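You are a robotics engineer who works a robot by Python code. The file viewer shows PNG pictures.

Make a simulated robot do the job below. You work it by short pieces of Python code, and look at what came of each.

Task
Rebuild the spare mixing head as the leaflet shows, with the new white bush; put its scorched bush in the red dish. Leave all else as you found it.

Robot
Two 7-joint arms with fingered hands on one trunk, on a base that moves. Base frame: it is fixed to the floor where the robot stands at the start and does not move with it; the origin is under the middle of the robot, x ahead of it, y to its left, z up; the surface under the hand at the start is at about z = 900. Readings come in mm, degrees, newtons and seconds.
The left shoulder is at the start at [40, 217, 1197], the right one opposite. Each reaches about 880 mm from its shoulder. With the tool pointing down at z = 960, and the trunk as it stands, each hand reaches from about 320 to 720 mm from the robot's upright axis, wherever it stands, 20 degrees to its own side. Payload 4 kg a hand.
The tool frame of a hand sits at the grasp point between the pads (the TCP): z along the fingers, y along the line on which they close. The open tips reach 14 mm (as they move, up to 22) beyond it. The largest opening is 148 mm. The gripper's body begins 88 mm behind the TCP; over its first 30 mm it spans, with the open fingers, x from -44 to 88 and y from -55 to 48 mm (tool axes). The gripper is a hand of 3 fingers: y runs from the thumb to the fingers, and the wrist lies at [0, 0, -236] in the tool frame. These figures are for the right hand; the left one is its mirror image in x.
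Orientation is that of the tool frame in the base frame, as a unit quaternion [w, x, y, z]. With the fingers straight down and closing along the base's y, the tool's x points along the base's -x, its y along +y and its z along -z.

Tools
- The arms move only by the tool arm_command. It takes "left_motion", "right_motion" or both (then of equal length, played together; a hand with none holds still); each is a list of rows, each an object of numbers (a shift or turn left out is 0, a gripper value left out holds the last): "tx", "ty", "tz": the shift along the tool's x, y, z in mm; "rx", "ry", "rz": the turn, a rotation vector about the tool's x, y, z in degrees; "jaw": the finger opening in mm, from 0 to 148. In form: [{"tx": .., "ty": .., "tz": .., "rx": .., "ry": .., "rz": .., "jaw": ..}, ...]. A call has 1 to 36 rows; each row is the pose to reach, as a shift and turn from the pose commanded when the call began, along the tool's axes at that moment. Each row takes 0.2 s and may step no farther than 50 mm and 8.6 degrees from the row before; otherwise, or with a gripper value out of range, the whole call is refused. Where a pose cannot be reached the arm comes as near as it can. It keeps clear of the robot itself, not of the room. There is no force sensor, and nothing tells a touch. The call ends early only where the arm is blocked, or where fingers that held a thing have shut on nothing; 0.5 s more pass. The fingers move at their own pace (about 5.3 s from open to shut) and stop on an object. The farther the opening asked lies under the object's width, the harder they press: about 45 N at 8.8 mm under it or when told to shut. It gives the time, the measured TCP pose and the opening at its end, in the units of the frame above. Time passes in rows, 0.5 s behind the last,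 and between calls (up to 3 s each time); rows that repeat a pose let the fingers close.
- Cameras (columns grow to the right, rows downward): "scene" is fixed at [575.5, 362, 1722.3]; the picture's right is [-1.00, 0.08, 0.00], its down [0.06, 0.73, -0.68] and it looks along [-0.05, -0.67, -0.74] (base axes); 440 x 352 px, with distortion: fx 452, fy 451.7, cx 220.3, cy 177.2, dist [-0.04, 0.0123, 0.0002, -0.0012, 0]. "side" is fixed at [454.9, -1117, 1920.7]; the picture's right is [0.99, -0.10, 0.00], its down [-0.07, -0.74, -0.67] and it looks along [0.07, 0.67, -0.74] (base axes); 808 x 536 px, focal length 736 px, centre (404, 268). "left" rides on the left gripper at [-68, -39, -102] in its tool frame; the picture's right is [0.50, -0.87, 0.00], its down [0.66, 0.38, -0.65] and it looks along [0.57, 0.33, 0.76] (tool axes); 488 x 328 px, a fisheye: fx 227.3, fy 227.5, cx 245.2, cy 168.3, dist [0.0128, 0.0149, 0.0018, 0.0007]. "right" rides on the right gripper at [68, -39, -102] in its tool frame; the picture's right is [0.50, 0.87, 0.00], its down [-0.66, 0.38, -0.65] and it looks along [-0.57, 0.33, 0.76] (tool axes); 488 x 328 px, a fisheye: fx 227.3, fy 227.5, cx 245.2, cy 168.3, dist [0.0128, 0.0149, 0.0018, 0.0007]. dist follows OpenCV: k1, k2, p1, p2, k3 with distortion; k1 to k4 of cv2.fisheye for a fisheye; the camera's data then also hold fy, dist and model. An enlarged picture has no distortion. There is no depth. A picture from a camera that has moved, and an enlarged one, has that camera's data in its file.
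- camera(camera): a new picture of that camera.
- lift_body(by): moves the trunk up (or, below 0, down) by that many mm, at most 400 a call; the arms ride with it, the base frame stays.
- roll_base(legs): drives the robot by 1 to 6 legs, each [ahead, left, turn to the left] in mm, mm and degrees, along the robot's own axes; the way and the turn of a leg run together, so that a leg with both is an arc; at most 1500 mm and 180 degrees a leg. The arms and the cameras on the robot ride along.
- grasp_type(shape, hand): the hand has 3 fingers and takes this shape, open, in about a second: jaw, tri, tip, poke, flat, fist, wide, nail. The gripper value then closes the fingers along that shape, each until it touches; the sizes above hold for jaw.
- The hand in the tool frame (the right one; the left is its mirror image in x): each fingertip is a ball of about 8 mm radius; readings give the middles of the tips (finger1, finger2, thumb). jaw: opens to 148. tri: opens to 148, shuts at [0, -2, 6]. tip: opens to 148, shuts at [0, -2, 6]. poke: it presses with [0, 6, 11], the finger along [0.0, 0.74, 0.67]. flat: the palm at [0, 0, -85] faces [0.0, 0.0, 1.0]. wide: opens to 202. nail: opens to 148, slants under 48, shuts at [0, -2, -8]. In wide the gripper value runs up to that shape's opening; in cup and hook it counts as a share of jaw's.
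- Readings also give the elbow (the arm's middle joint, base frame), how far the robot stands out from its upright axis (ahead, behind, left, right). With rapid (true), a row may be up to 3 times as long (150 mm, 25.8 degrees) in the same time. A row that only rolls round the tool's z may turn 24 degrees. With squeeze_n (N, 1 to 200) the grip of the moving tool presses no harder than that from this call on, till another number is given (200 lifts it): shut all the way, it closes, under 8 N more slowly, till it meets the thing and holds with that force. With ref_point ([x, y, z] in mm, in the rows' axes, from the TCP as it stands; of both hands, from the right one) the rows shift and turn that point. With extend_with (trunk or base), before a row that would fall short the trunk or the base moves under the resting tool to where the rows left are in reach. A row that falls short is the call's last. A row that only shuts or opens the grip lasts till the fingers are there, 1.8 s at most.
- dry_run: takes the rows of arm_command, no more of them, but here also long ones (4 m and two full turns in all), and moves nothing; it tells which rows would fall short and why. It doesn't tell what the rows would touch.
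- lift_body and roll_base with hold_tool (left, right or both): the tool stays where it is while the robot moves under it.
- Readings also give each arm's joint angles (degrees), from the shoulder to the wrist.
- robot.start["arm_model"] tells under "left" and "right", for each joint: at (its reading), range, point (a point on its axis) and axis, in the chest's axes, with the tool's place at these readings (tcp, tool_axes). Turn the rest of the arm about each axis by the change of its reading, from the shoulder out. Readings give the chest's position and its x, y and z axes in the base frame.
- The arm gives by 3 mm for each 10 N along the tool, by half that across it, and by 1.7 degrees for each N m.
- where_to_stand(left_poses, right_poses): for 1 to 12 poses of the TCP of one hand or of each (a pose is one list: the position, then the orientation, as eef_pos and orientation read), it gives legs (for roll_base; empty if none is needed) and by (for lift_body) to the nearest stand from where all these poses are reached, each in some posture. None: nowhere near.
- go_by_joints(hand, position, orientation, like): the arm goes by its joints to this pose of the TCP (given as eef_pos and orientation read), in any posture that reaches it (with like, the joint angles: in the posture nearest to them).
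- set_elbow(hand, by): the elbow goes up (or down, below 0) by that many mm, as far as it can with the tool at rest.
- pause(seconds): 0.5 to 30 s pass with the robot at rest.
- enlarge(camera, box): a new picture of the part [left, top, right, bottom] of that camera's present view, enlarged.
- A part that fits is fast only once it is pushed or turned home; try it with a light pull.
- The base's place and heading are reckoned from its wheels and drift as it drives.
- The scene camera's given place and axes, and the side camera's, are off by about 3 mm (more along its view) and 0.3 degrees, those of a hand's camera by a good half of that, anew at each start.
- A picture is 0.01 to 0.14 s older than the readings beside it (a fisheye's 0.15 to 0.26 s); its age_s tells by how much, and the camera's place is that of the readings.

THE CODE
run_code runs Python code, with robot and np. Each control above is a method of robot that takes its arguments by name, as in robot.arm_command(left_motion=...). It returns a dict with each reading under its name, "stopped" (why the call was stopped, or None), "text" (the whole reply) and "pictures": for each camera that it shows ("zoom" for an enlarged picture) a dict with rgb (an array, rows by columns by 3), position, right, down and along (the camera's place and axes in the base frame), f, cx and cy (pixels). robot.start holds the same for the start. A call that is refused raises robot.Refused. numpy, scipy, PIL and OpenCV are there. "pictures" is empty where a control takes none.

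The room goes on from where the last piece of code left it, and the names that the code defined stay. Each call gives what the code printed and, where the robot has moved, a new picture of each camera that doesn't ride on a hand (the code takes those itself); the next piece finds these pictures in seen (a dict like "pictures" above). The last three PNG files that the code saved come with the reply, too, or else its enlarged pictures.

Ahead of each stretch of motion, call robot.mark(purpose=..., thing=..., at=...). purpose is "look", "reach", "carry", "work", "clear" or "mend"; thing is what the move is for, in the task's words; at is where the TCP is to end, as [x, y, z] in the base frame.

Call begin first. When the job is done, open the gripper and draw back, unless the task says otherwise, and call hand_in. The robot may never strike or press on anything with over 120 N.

Request:
begin()

```text
The code runs in /workdir/runs/start0.
t: 0.0
left_eef_pos: [447.2, 71.9, 1262.1]
left_orientation: [0.0, 0.0, 1.0, 0.0]
left_grip_width: 148.0
left_shape: jaw
left_fingertips: [[-70.9, 41.2, 5.9], [71.5, 40.8, 6.3], [-0.2, -82.4, 5.8]]
left_joint angles: [127.3, 19.4, -90.5, 83.5, -104.3, 132.4, -69.9]
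left_elbow: [323.1, 311.2, 1408.0]
right_eef_pos: [426.9, -351.6, 1201.5]
right_orientation: [0.0, 0.0, 1.0, 0.0]
right_grip_width: 148.0
right_shape: jaw
right_fingertips: [[71.0, 41.5, 6.1], [-71.1, 41.4, 5.8], [0.6, -81.9, 6.8]]
right_joint angles: [-20.0, 137.8, 27.3, 98.1, -77.2, 100.4, 84.8]
right_elbow: [159.5, -454.3, 1452.1]
trunk travel left (down, up): [-368.0, 138.0]
robot x, y, heading: [-3.0, 3.9, -0.1]
stands out: [542.0, 276.0, 373.0, 533.0]
chest position: [5.2, -0.8, 1195.1]
chest axes: [[1.0, 0.0, -0.004], [0.0, 1.0, 0.0011], [0.004, -0.0011, 1.0]]
at 0 s; pictures: scene, side
```

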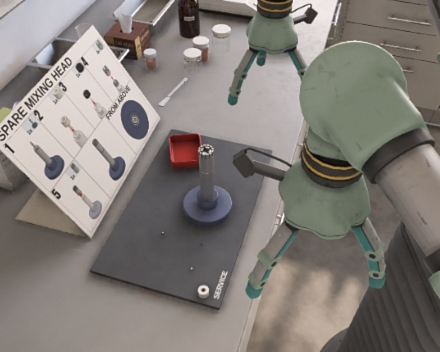

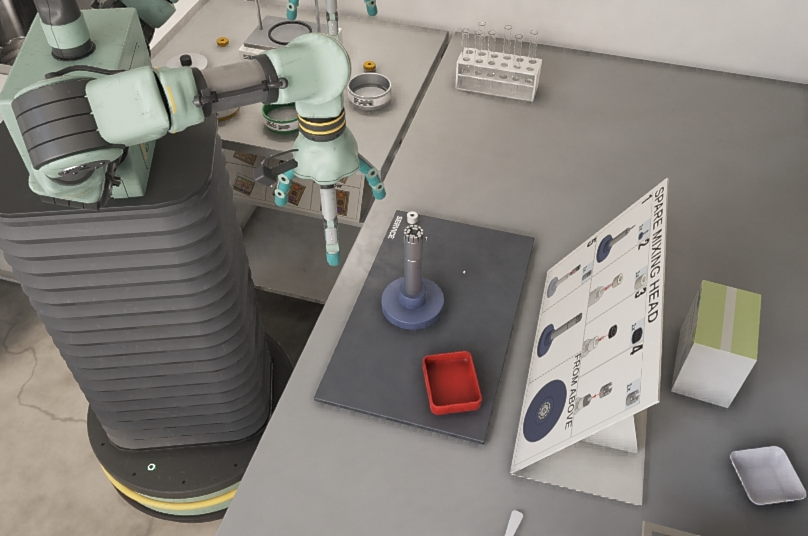

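```python
from PIL import Image
import cv2
print(robot.start.keys())
print(robot.start['arm_model'])
def sv(p,name): Image.fromarray(p['rgb']).save(name)
def zoom(cam,box,name):
    r=robot.enlarge(camera=cam,box=box); p=r['pictures']['zoom']; sv(p,name); return p
p=zoom('scene',[0,20,170,240],'a.png'); print({k:v for k,v in p.items() if k!='rgb'},p['rgb'].shape)
p=zoom('side',[500,170,680,480],'b.png')
p=zoom('side',[370,195,490,335],'c.png')
```

```text
dict_keys(['stopped', 'text', 't', 'left_eef_pos', 'left_orientation', 'left_grip_width', 'left_shape', 'left_fingertips', 'left_joint angles', 'left_elbow', 'right_eef_pos', 'right_orientation', 'right_grip_width', 'right_shape', 'right_fingertips', 'right_joint angles', 'right_elbow', 'trunk travel left (down, up)', 'robot x, y, heading', 'stands out', 'chest position', 'chest axes', 'pictures', 'arm_model'])
{'left': {'at': [127.31, 19.38, -90.51, 83.55, -104.33, 132.4, -69.94], 'range': [[-66.0, 170.0], [-23.0, 147.0], [-147.0, 147.0], [2.0, 144.0], [-164.0, 164.0], [-164.0, 164.0], [-172.0, 172.0]], 'point': [[35.3, 147.7, 0.8], [35.3, 217.9, 0.7], [117.2, 254.3, 63.7], [316.5, 310.9, 216.4], [369.2, 244.1, 256.0], [435.4, 74.1, 305.0], [435.8, 74.0, 250.0]], 'axis': [[0.0, -1.0, 0.0011], [-0.6093, 0.0009, 0.793], [-0.748, -0.3324, -0.5744], [0.6069, 0.0075, -0.7947], [-0.3509, 0.8998, -0.2595], [0.2928, 0.8145, 0.5009], [-0.0071, 0.0017, 1.0]], 'slides': [False, False, False, False, False, False, False], 'tcp': [437.1, 73.7, 69.3], 'tool_axes': [[-1.0, -0.0008, -0.0071], [-0.0008, 1.0, -0.0017], [0.0071, -0.0017, -1.0]]}, 'right': {'at': [-19.96, 137.8, 27.35, 98.13, -77.25, 100.36, 84.81], 'range': [[-66.0, 170.0], [-23.0, 147.0], [-147.0, 147.0], [2.0, 144.0], [-164.0, 164.0], [-164.0, 164.0], [-172.0, 172.0]],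 'point': [[35.3, -145.1, 1.1], [35.3, -215.3, 1.2], [62.7, -288.8, 77.7], [154.9, -450.1, 255.8], [245.9, -430.2, 266.9], [415.1, -348.7, 246.4], [415.5, -348.7, 191.4]], 'axis': [[0.0, -1.0, 0.0011], [-0.9413, 0.0004, 0.3376], [0.2501, -0.671, 0.698], [-0.231, 0.6588, 0.716], [0.8954, 0.4318, -0.1085], [0.0822, 0.8622, -0.4998], [0.0078, -0.0003, -1.0]], 'slides': [False, False, False, False, False, False, False], 'tcp': [416.9, -348.7, 10.8], 'tool_axes': [[-1.0, -0.0001, -0.0078], [-0.0001, 1.0, -0.0003], [0.0078, -0.0003, -1.0]]}}
{'position': array([ 575.5,  362. , 1722.3]), 'right': array([-0.9968,  0.0794,  0.    ]), 'down': array([ 0.0585,  0.7344, -0.6761]), 'along': array([-0.0537, -0.674 , -0.7368]), 'f': 712.2, 'cx': 357.6, 'cy': 250.8, 'age_s': 0.097} (351, 440, 3)
at 0 s; pictures: a.png, b.png, c.png
```

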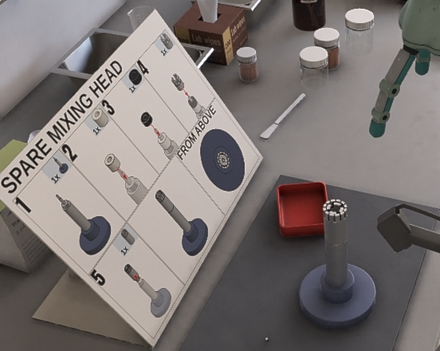

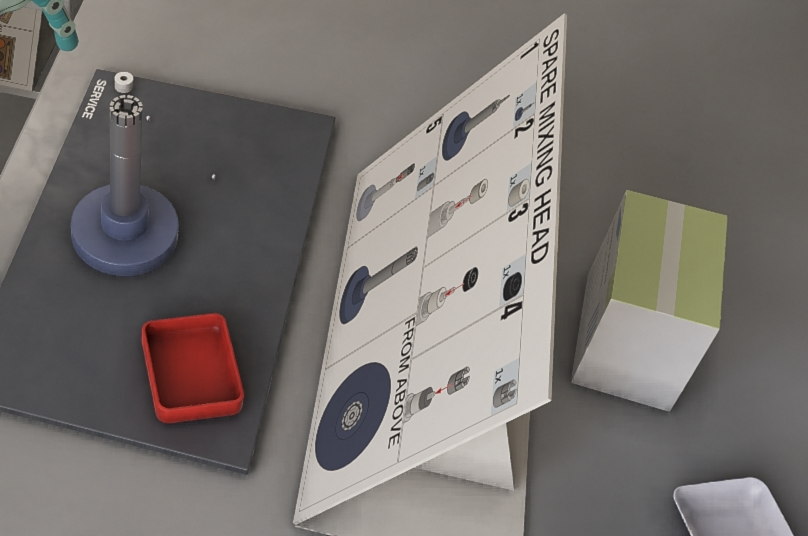

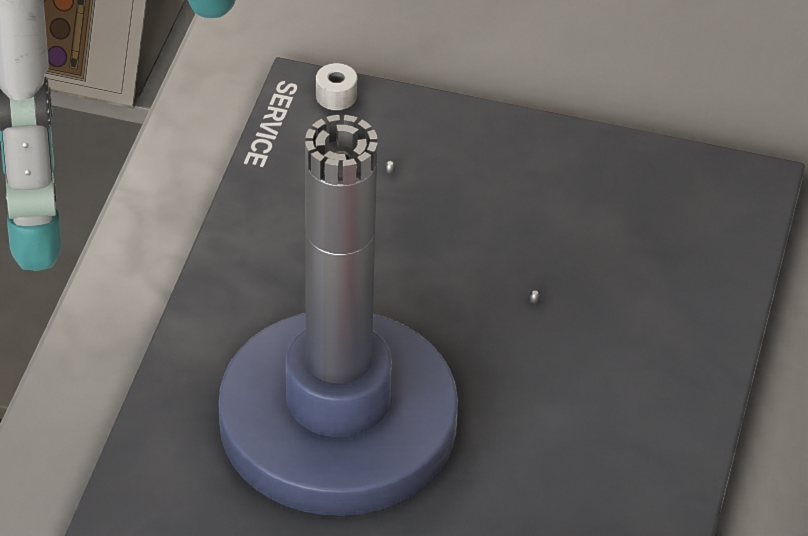

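```python
S=robot.start['pictures']
print({k:v for k,v in S['scene'].items() if k!='rgb'})
print({k:v for k,v in S['side'].items() if k!='rgb'})
def ray(p,u,v):
    fx=p['f']; fy=p.get('fy',fx)
    if p.get('dist') is not None:
        K=np.array([[fx,0,p['cx']],[0,fy,p['cy']],[0,0,1.]])
        pt=np.array([[[u,v]]],float)
        if 'fish' in str(p.get('model')):
            x,y=cv2.fisheye.undistortPoints(pt,K,np.array(p['dist'],float))[0,0]
        else: x,y=cv2.undistortPoints(pt,K,np.array(p['dist'],float))[0,0]
    else: x,y=(u-p['cx'])/fx,(v-p['cy'])/fy
    d=np.array(p['along'])+x*np.array(p['right'])+y*np.array(p['down'])
    return np.array(p['position'],float),d/np.linalg.norm(d)
def proj(p,X):
    X=np.asarray(X,float); d=X-np.array(p['position'])
    z=d@np.array(p['along']); x=d@np.array(p['right'])/z; y=d@np.array(p['down'])/z
    fx=p['f']; fy=p.get('fy',fx)
    if p.get('dist') is not None:
        k=p['dist']
        if 'fish' in str(p.get('model')):
            r=np.sqrt(x*x+y*y)+1e-12; t=np.arctan(r); td=t*(1+k[0]*t**2+k[1]*t**4+k[2]*t**6+k[3]*t**8); x,y=x*td/r,y*td/r
        else:
            r2=x*x+y*y; s=1+k[0]*r2+k[1]*r2**2+k[4]*r2**3
            x,y=x*s+2*k[2]*x*y+k[3]*(r2+2*x*x), y*s+k[2]*(r2+2*y*y)+2*k[3]*x*y
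    return np.stack([fx*x+p['cx'],fy*y+p['cy']],-1)
def tri(*rays):
    A=np.zeros((3,3));b=np.zeros(3)
    for o,d in rays:
        M=np.eye(3)-np.outer(d,d);A+=M;b+=M@o
    X=np.linalg.solve(A,b)
    return X,[round(float(np.linalg.norm(np.cross(X-o,d))),2) for o,d in rays]
def onz(r,z):
    o,d=r; return o+d*(z-o[2])/d[2]
np.set_printoptions(precision=2,suppress=True)
sc,sd=S['scene'],S['side']
TR=tri(ray(sc,94,25),ray(sd,660,402)); BR=tri(ray(sc,160,119),ray(sd,511,473)); BL=tri(ray(sc,91,238),ray(sd,548,271))
print(TR,BR,BL)
TR,BR,BL=TR[0],BR[0],BL[0]; TL=TR+BL-BR
print(np.linalg.norm(TR-TL),np.linalg.norm(BL-TL))
def rect(cam,u0,u1,v0,v1,scale):
    W=np.linalg.norm(TR-TL);H=np.linalg.norm(BL-TL)
    us=np.linspace(u0,u1,int((u1-u0)*W*scale)); vs=np.linspace(v0,v1,int((v1-v0)*H*scale))
    P=TL+us[None,:,None]*(TR-TL)+vs[:,None,None]*(BL-TL)
    uv=proj(S[cam],P); 
    box=[max(0,int(uv[...,0].min())),max(0,int(uv[...,1].min())),int(uv[...,0].max())+1,int(uv[...,1].max())+1]
    z=robot.enlarge(camera=cam,box=box)['pictures']['zoom']
    m=proj(z,P).astype(np.float32)
    return cv2.remap(z['rgb'],m[...,0],m[...,1],cv2.INTER_CUBIC)
for cam,n in (('side','a.png'),('scene','b.png')):
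    ims=[rect(cam,i*.25,(i+1)*.25,.08,.6,5) for i in range(4)]
    Image.fromarray(np.hstack(ims)).save(n)
ims=[rect('side',i/3,(i+1)/3,.53,1,5) for i in range(3)]
Image.fromarray(np.hstack(ims)).save('c.png')
```

```text
{'position': array([ 575.5,  362. , 1722.3]), 'right': array([-0.9968,  0.0794,  0.    ]), 'down': array([ 0.0585,  0.7344, -0.6761]), 'along': array([-0.0537, -0.674 , -0.7368]), 'f': 452.0, 'cx': 220.3, 'cy': 177.2, 'fy': 451.7, 'dist': array([-0.04  ,  0.0123,  0.0002, -0.0012,  0.    ]), 'model': 'radial', 'age_s': 0.097}
{'position': array([  454.9, -1117. ,  1920.7]), 'right': array([ 0.9949, -0.101 ,  0.    ]), 'down': array([-0.0747, -0.7352, -0.6737]), 'along': array([ 0.0681,  0.6702, -0.739 ]), 'f': 736.3, 'cx': 404.0, 'cy': 268.0, 'age_s': 0.102}
(array([ 804.25, -677.71, 1165.03]), [1.67, 1.67]) (array([ 665.97, -621.56,  902.45]), [0.2, 0.2]) (array([ 813.84, -229.22,  903.4 ]), [0.85, 0.85])
419.2829253116122 302.03042116301475
at 0 s; pictures: none, as the robot has not moved
```

View /workdir/runs/start0/a.png

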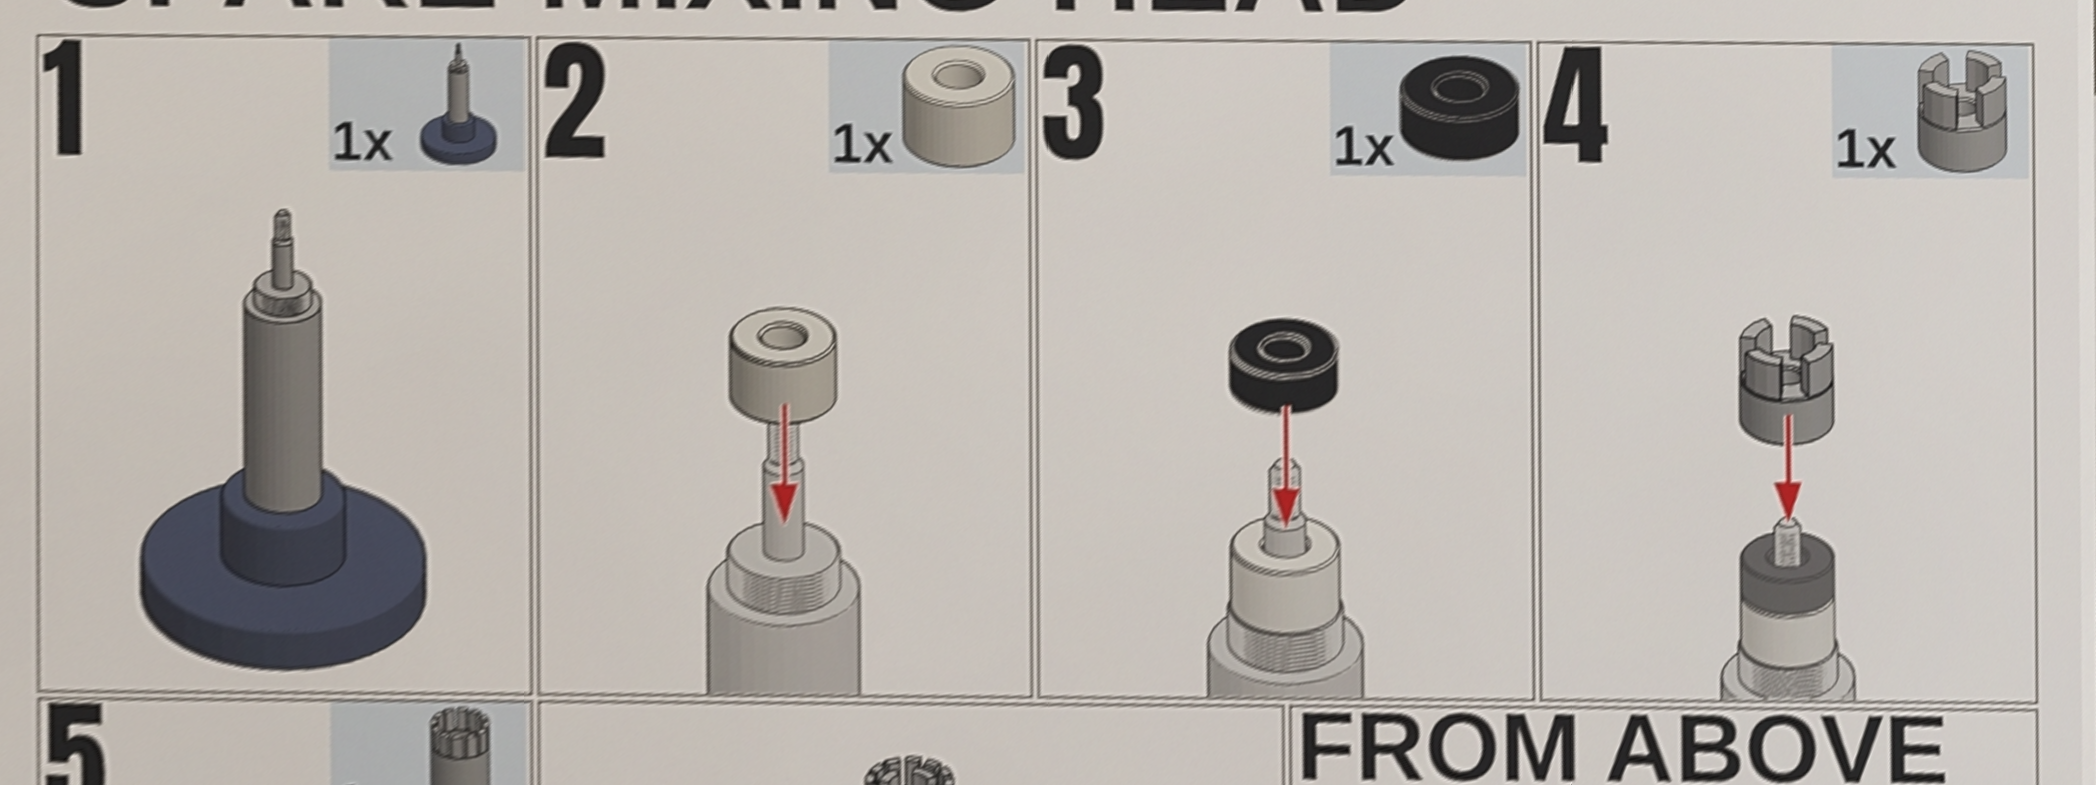

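View /workdir/runs/start0/b.png

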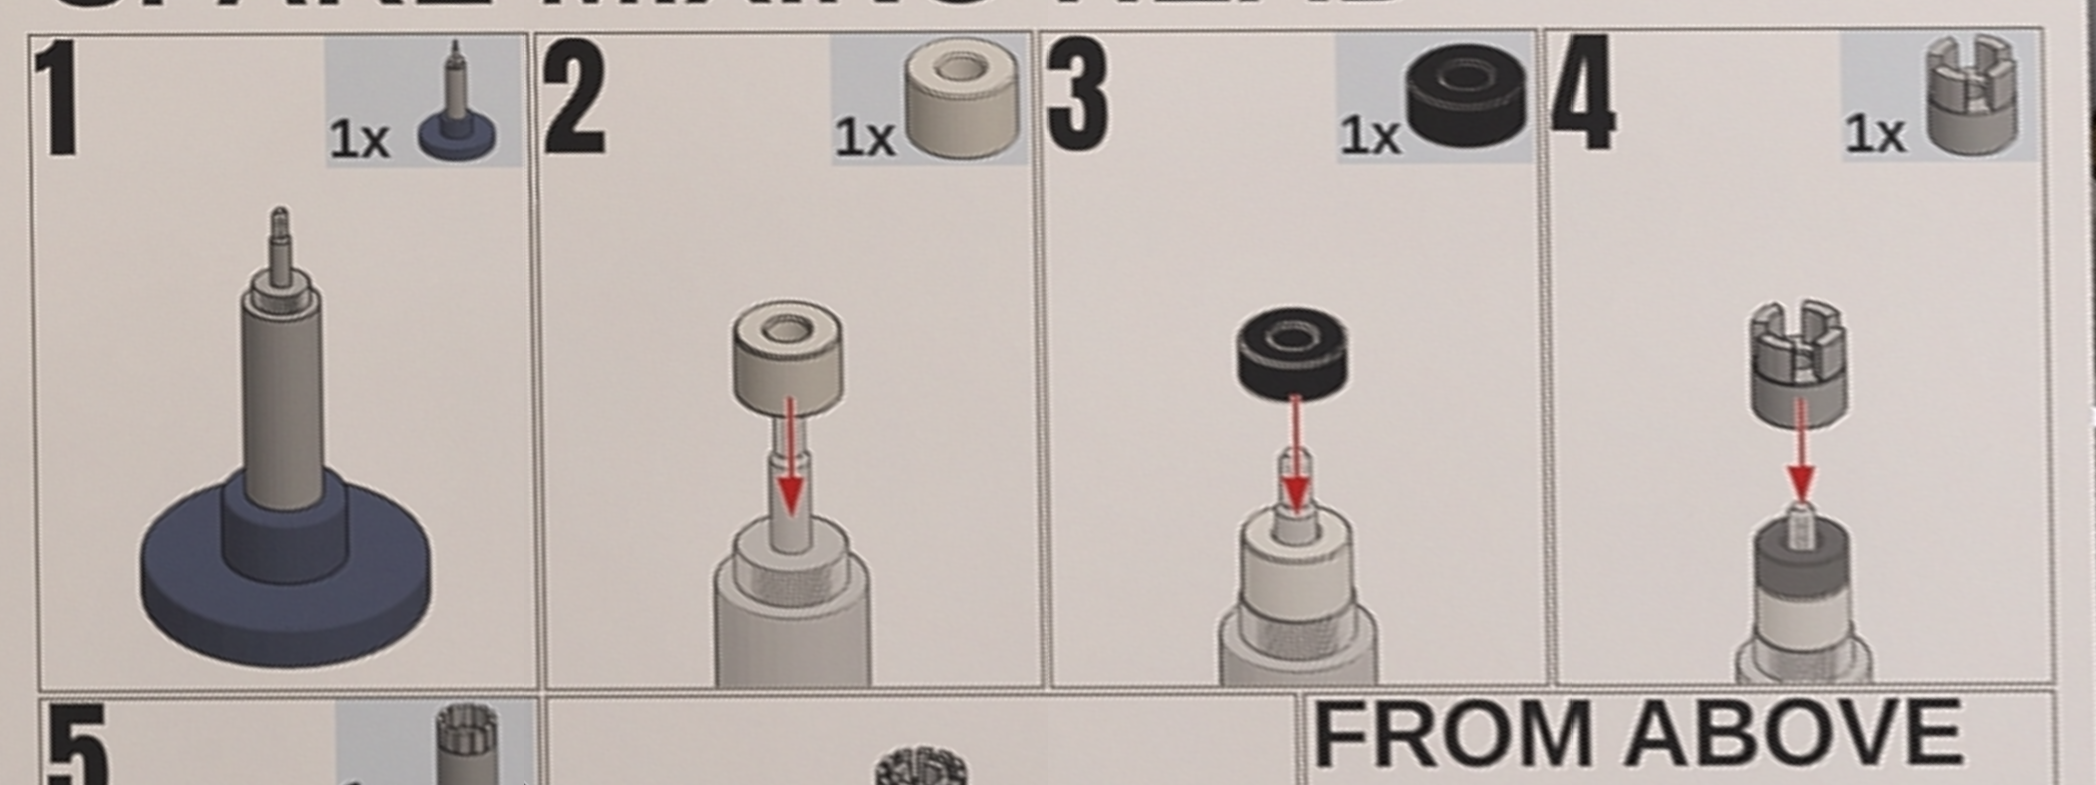

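View /workdir/runs/start0/c.png

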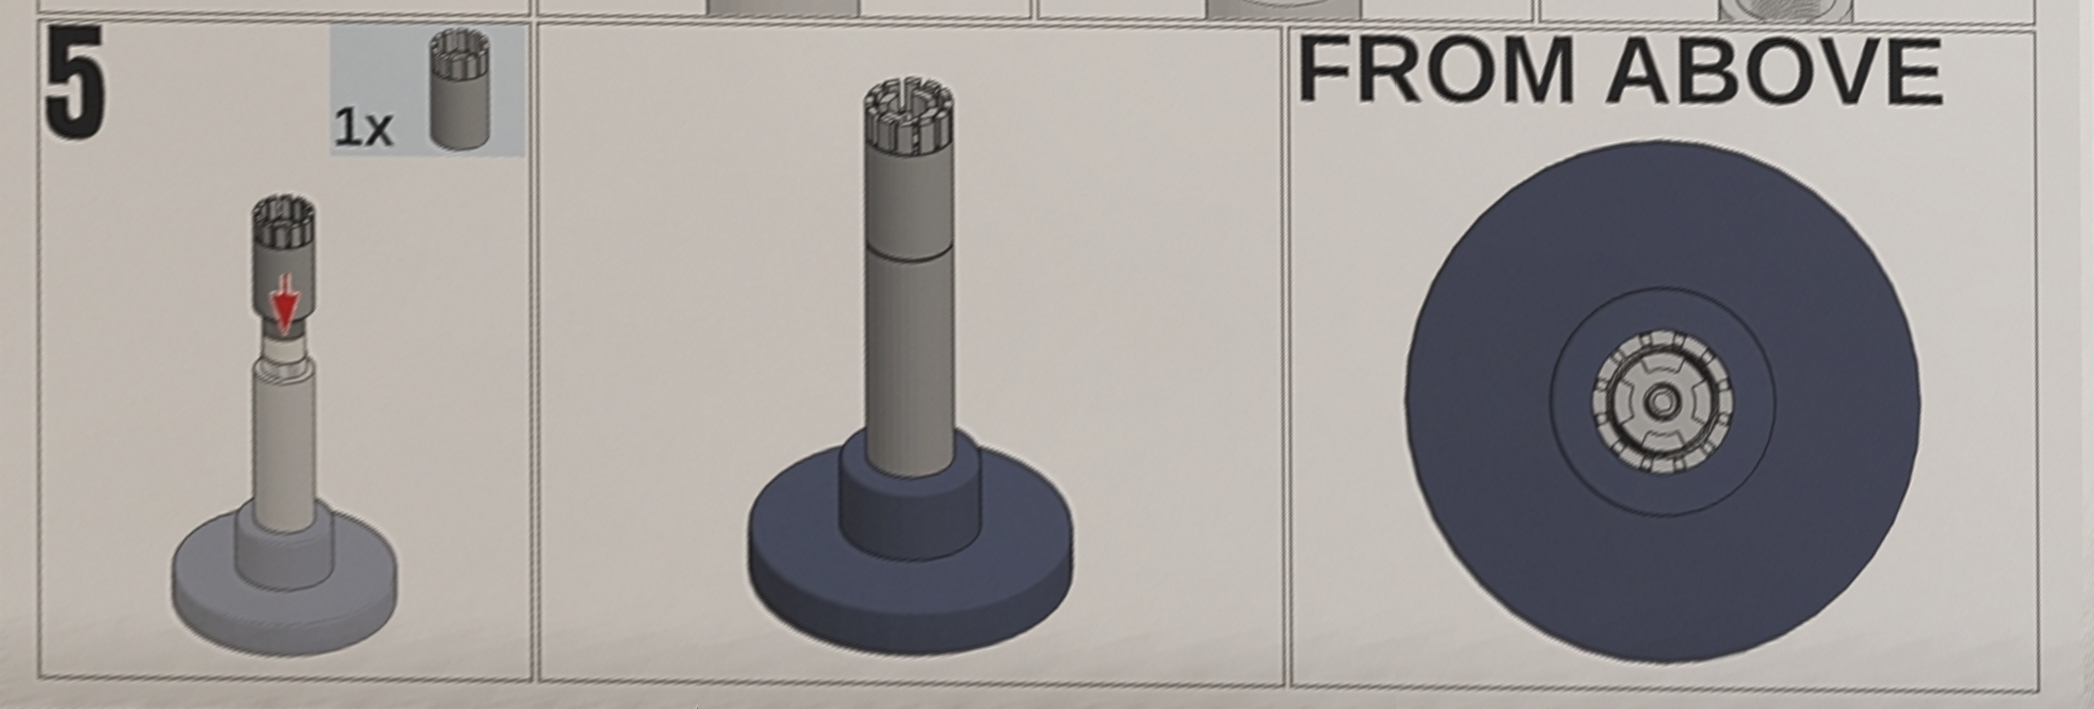

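```python
ims=[rect('side',.3,.45,.26,.56,10),rect('side',.55,.7,.26,.56,10),rect('side',.78,.93,.26,.56,10),rect('side',.06,.21,.63,.93,10)]
h=min(i.shape[0] for i in ims)
Image.fromarray(np.hstack([i[:h] for i in ims])).save('l1.png')
z1=zoom('scene',[170,135,245,195],'s1.png')
z2=zoom('scene',[155,225,240,305],'s2.png')
```

```text
at 0 s; pictures: s1.png, s2.png
```

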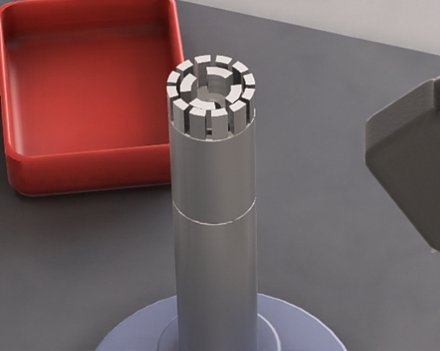

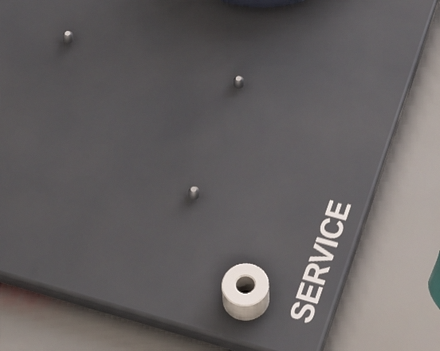

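View /workdir/runs/start0/l1.png

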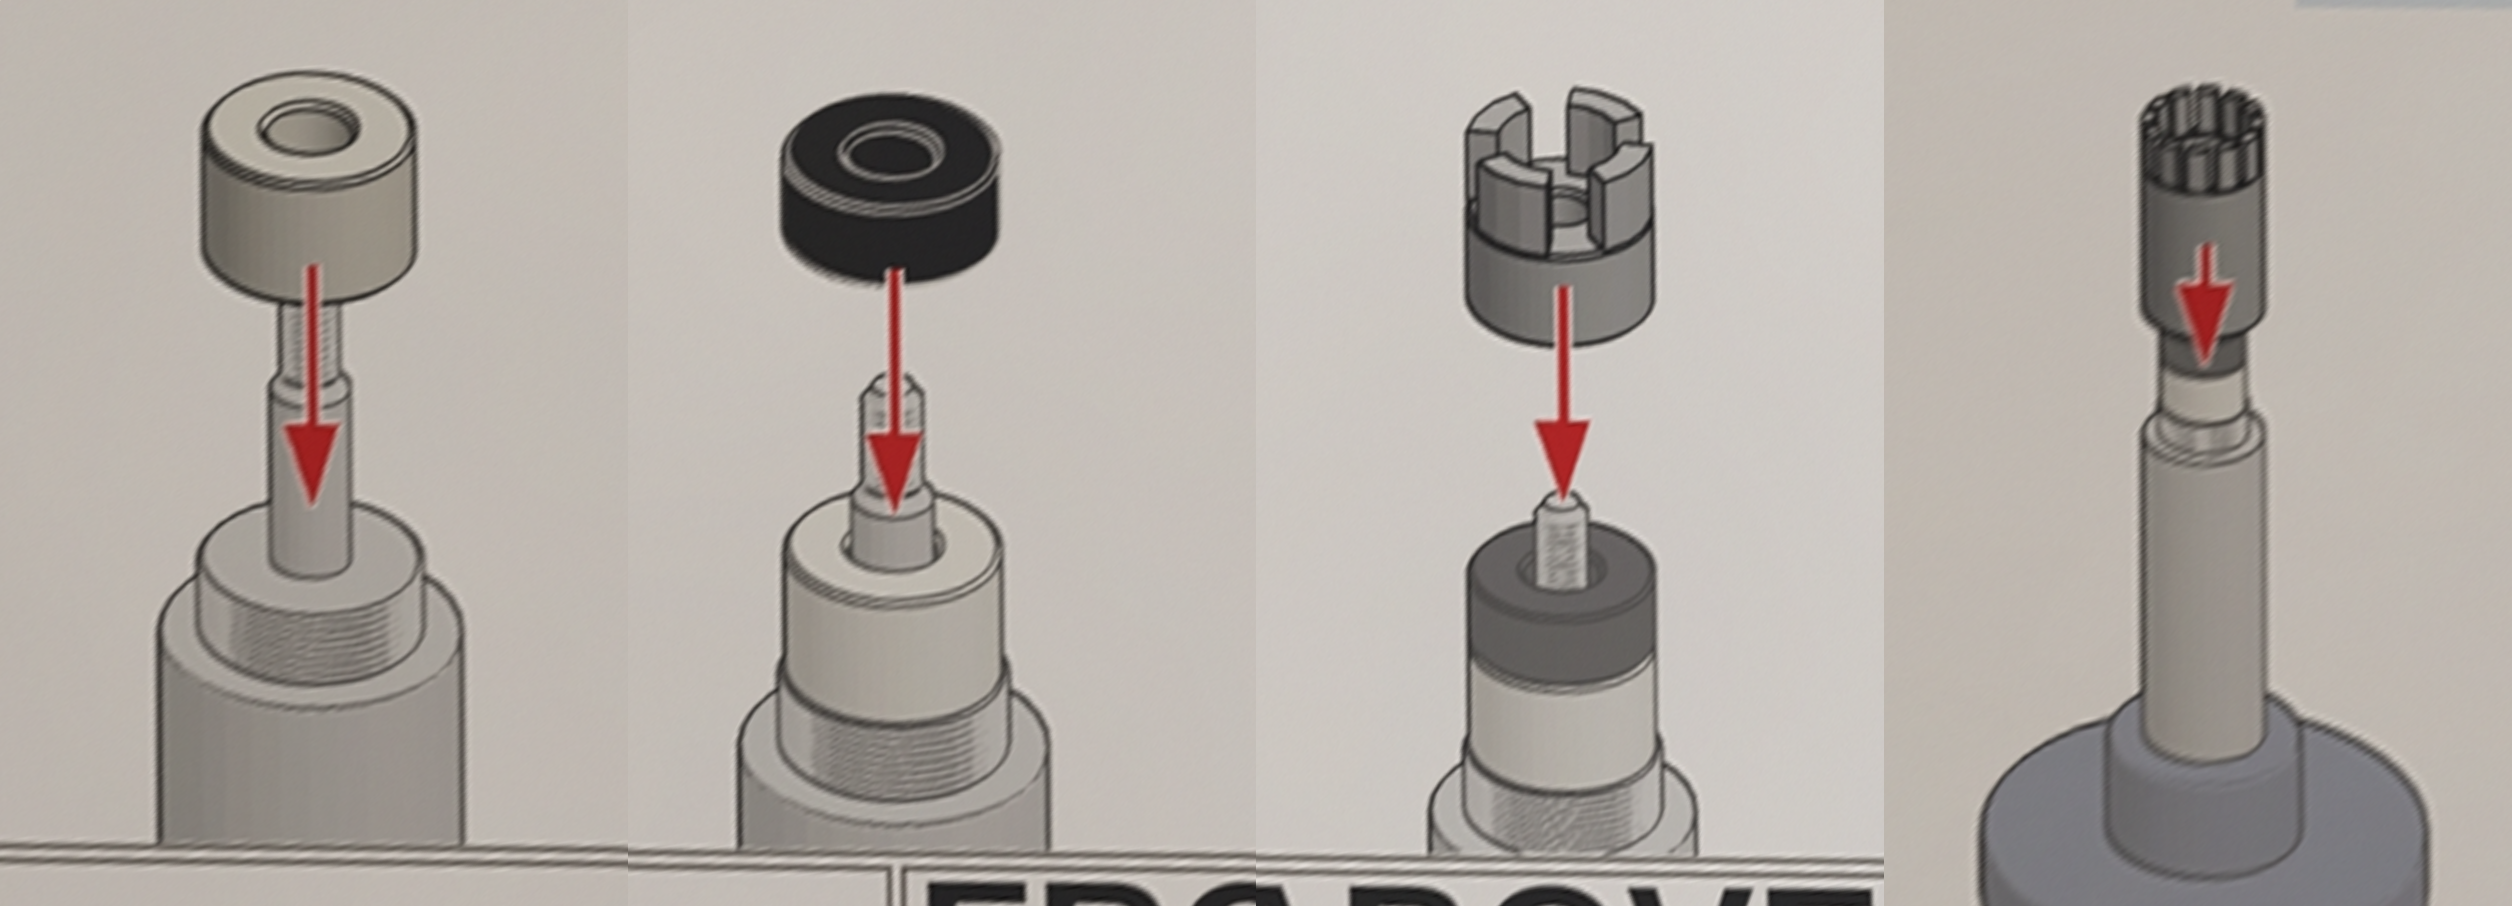

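```python
def big(p,name,s=2): Image.fromarray(cv2.resize(p['rgb'],None,fx=s,fy=s,interpolation=cv2.INTER_CUBIC)).save(name)
L0=robot.camera(camera='left')['pictures']['left']; R0=robot.camera(camera='right')['pictures']['right']
big(L0,'h1.png'); big(R0,'h2.png')
print({k:v for k,v in R0.items() if k!='rgb'})
z3=zoom('side',[370,200,480,280],'s3.png')
```

```text
{'position': array([ 359.2, -390.6, 1305.2]), 'right': array([-0.5 ,  0.87,  0.  ]), 'down': array([0.66, 0.38, 0.65]), 'along': array([ 0.57,  0.33, -0.76]), 'f': 227.3, 'cx': 245.2, 'cy': 168.3, 'fy': 227.5, 'dist': array([0.01, 0.01, 0.  , 0.  ]), 'model': 'fisheye', 'age_s': 0.176}
at 0 s; pictures: h1.png, h2.png, s3.png
```

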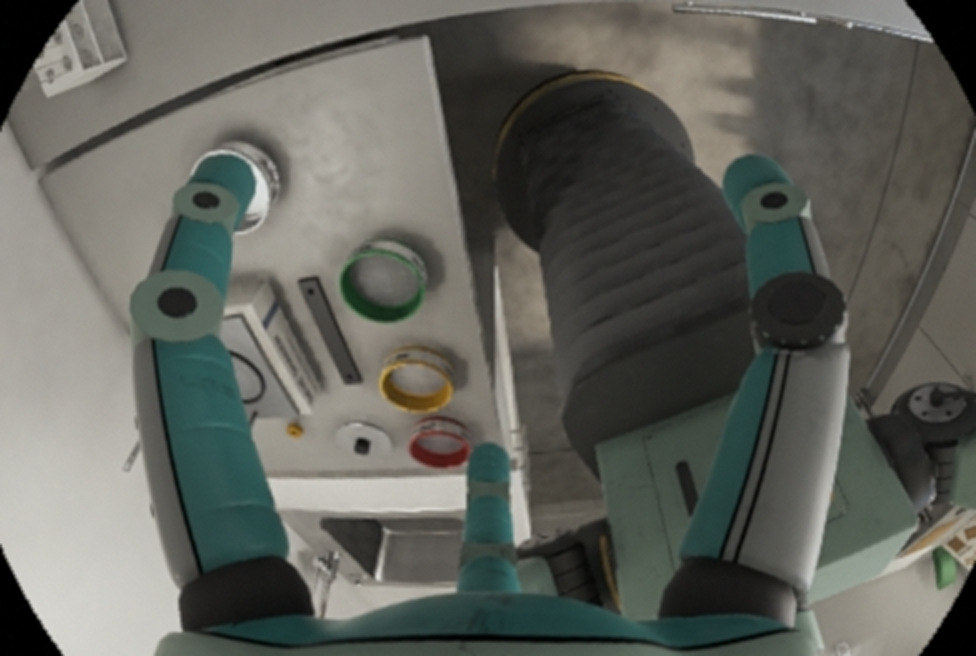

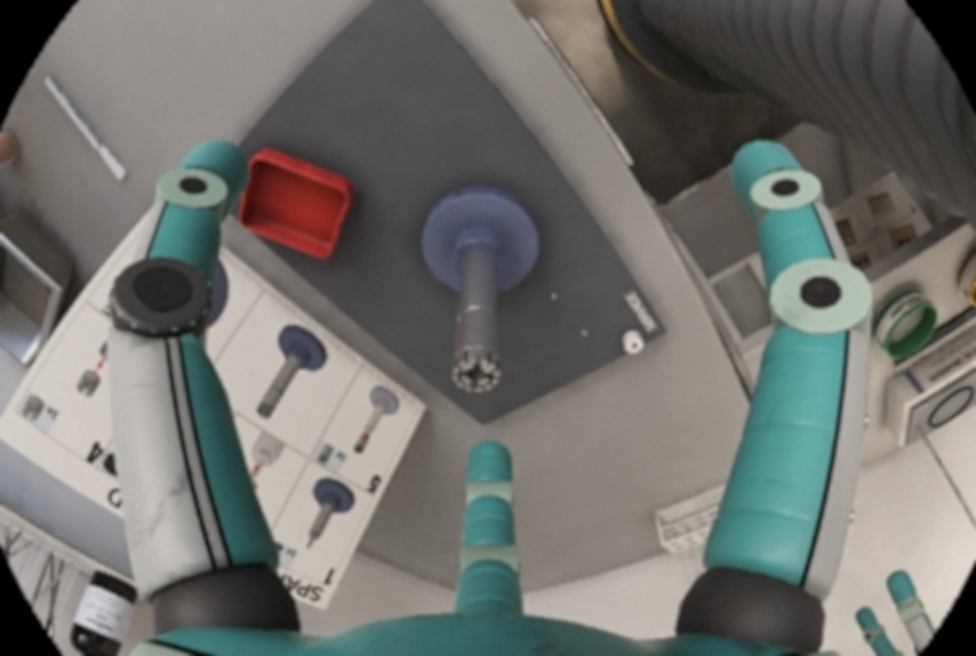

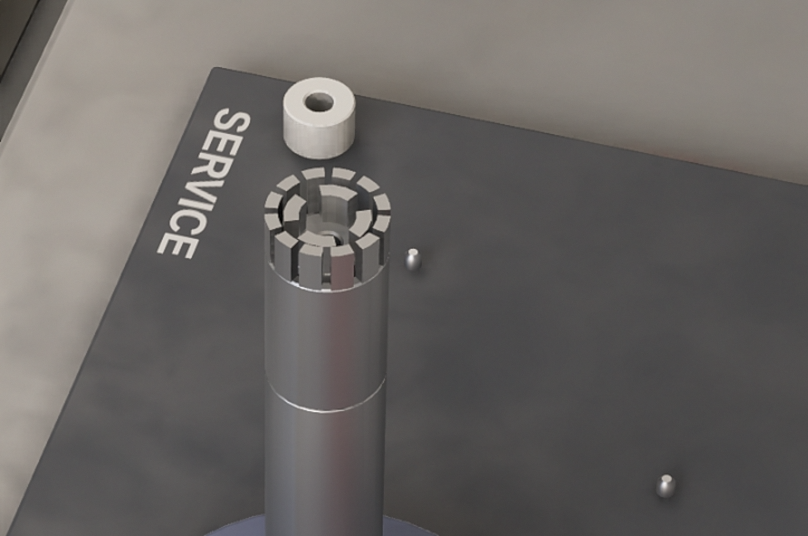

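```python
zr1=zoom('right',[198,150,280,205],'r1.png'); big(zr1,'r1.png')
zr2=zoom('right',[260,135,342,190],'r2.png'); big(zr2,'r2.png')
zr3=zoom('right',[195,88,285,150],'r3.png'); big(zr3,'r3.png')
print({k:v for k,v in zr1.items() if k!='rgb'})
print('top',tri(ray(z1,211,85),ray(z3,328,212.5)))
print('bush',tri(ray(z2,245.5,284),ray(z3,319,101.5)))
print('pegA',tri(ray(z2,194,189),ray(z3,413,252)))
print('pegB',tri(ray(z2,68,34),ray(z3,667,478)))
```

```text
{'position': array([ 359.2, -390.6, 1305.2]), 'right': array([-0.5 ,  0.87,  0.  ]), 'down': array([0.66, 0.38, 0.65]), 'along': array([ 0.57,  0.33, -0.76]), 'f': 1327.7, 'cx': 281.6, 'cy': 188.8, 'age_s': 0.176}
top (array([ 553.28, -290.56, 1093.48]), [1.04, 1.04])
bush (array([575.65, -73.7 , 922.53]), [1.65, 1.65])
pegA (array([ 596.92, -129.57,  913.85]), [1.49, 1.49])
pegB (array([ 656.16, -223.43,  913.81]), [1.13, 1.13])
at 0 s; pictures: r1.png, r2.png, r3.png
```

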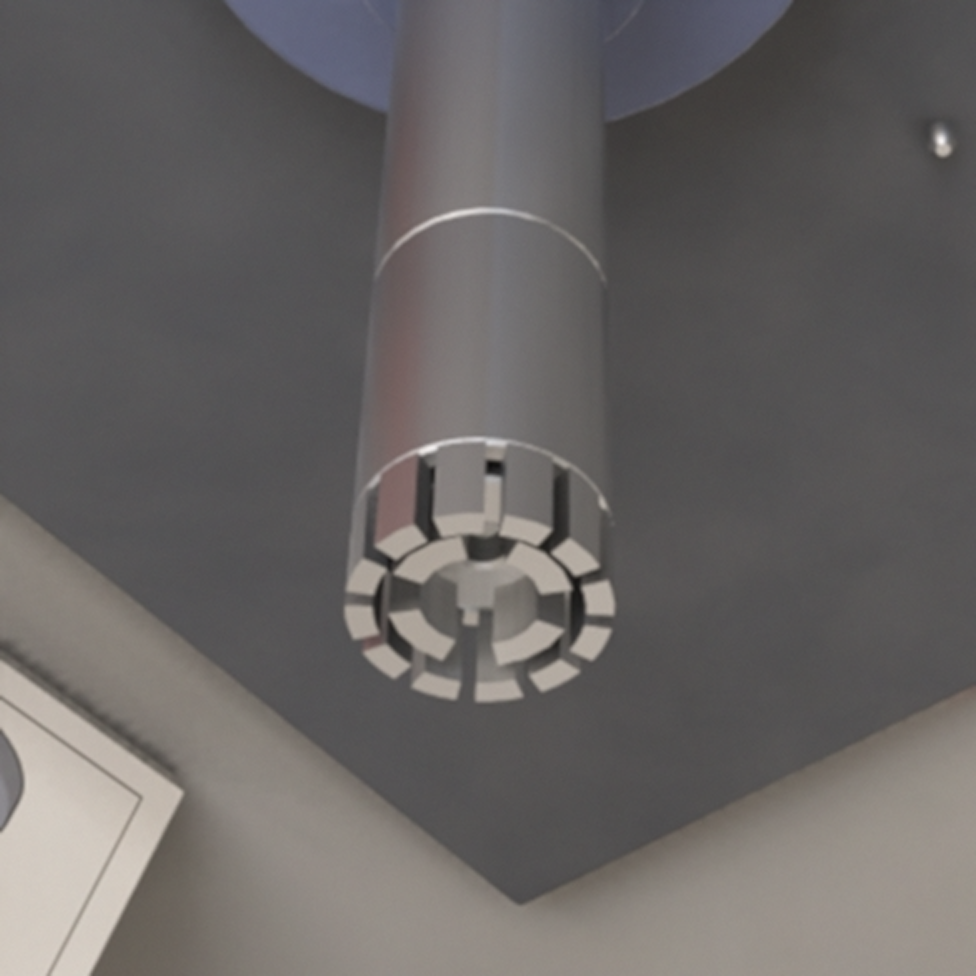

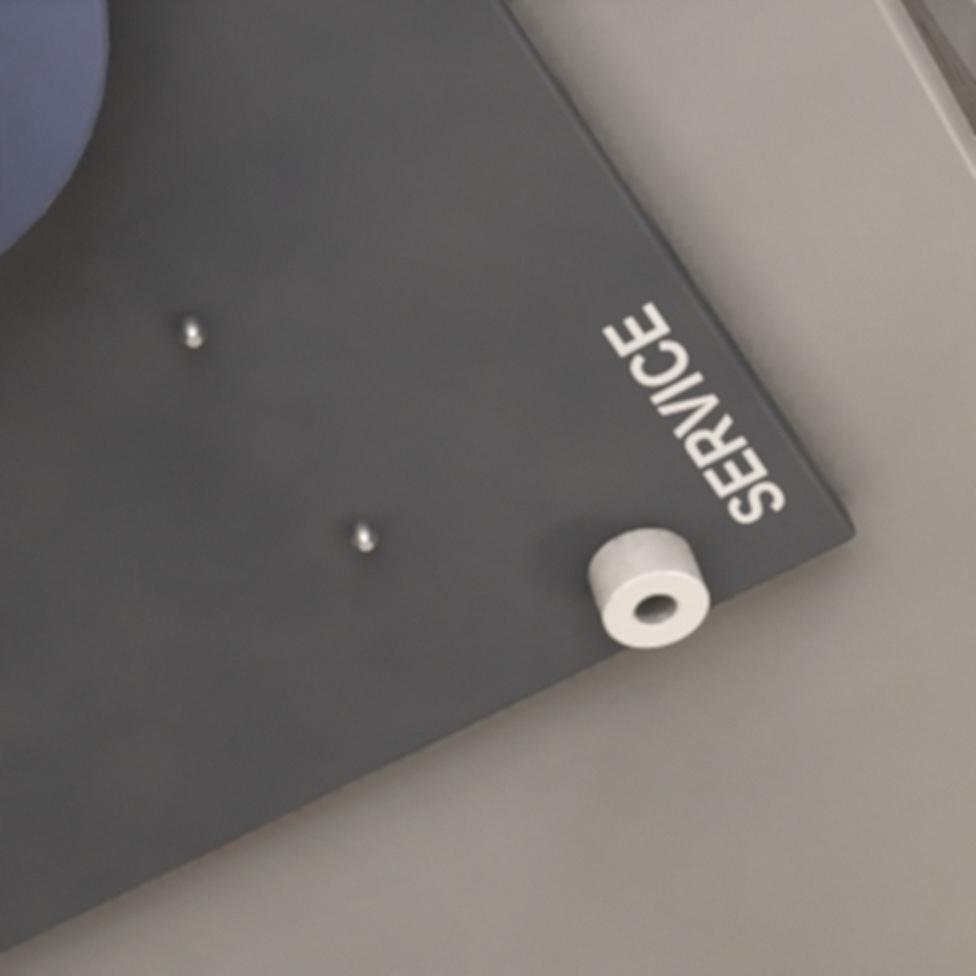

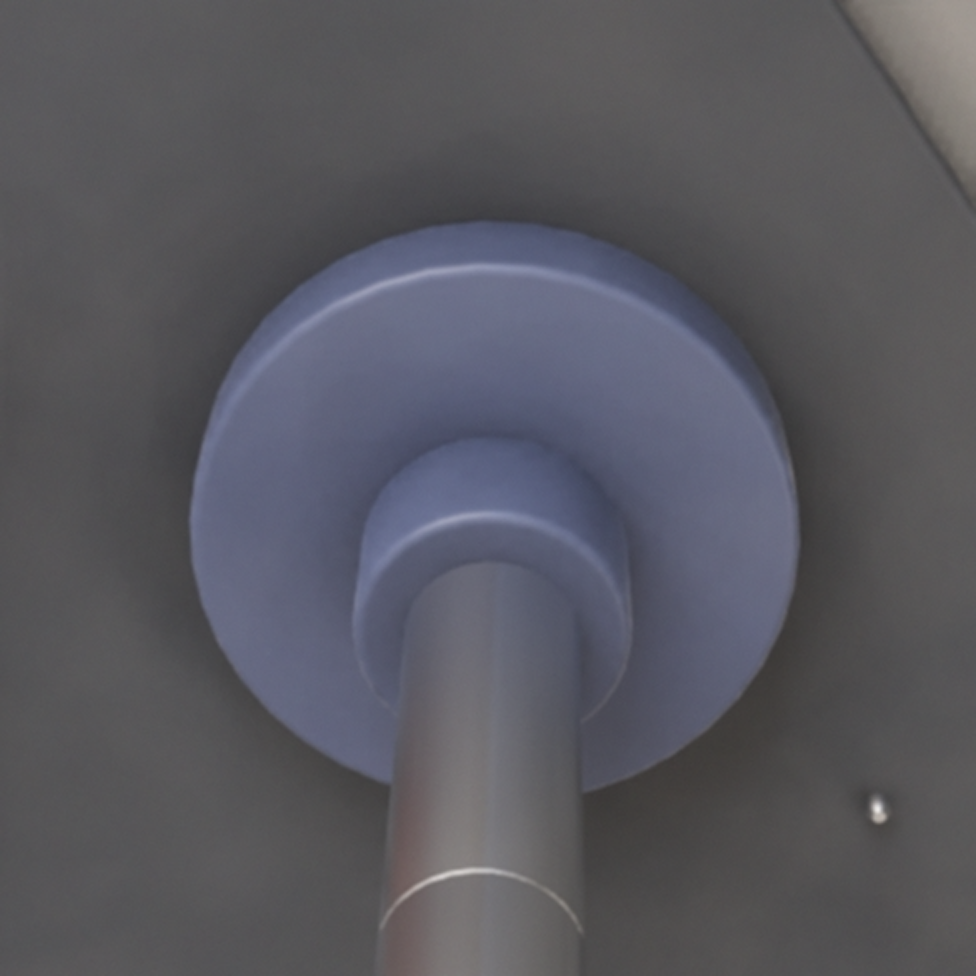

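```python
print('top',tri(ray(z1,211,85),ray(z3,328,212.5),ray(zr1,480/2,605/2)))
print('bush',tri(ray(z2,245.5,284),ray(z3,319,101.5),ray(zr2,656/2,609/2)))
print('pegA',tri(ray(z2,194,189),ray(z3,413,252),ray(zr2,366/2,547/2)))
print('pegC',tri(ray(z2,238.5,79),ray(zr2,193/2,342/2)))
print('matcorner',tri(ray(z3,213,67),ray(zr2,855/2,537/2)))
def circ(c,r,z,n=90):
    a=np.linspace(0,2*np.pi,n); return np.stack([c[0]+r*np.cos(a),c[1]+r*np.sin(a),z+0*a],-1)
def over(p,curves,name,s=2):
    im=cv2.resize(p['rgb'],None,fx=s,fy=s,interpolation=cv2.INTER_CUBIC)
    for C in curves:
        for u,v in proj(p,np.atleast_2d(C))*s:
            if abs(u)<1e4 and abs(v)<1e4: cv2.circle(im,(int(round(u-.5)),int(round(v-.5))),1,(0,255,0),-1)
    if name: Image.fromarray(im).save(name)
    return im
for z in (1090,1092,1094):
    c=onz(ray(zr1,240,302.5),z); a=onz(ray(zr1,344/2,603/2),z); b=onz(ray(zr1,616/2,609/2),z); print(z,c,np.linalg.norm(a-b))
c=onz(ray(zr1,240,302.5),1093)
cs=[circ(c,15,1093),circ(c,15,1079),circ(c,15,1039),circ(c,15,953),circ(c,24,953),circ(c,55,924),circ(c,55,906)]
over(zr1,cs,'r1.png');over(zr3,cs,'r3.png');
```

```text
top (array([ 553.03, -290.12, 1093.21]), [0.88, 1.35, 0.78])
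bush (array([574.97, -72.71, 922.89]), [1.11, 2.57, 1.95])
pegA (array([ 596.41, -128.69,  914.01]), [1.11, 2.18, 1.56])
pegC (array([ 570.92, -188.91,  914.28]), [0.55, 0.55])
matcorner (array([550.42, -28.2 , 897.51]), [0.83, 0.83])
1090 [ 555.13 -288.27 1090.  ] 31.47653378106642
1092 [ 553.31 -289.22 1092.  ] 31.18400093923493
1094 [ 551.49 -290.17 1094.  ] 30.891468097403443
at 0 s; pictures: r1.png, r3.png
```

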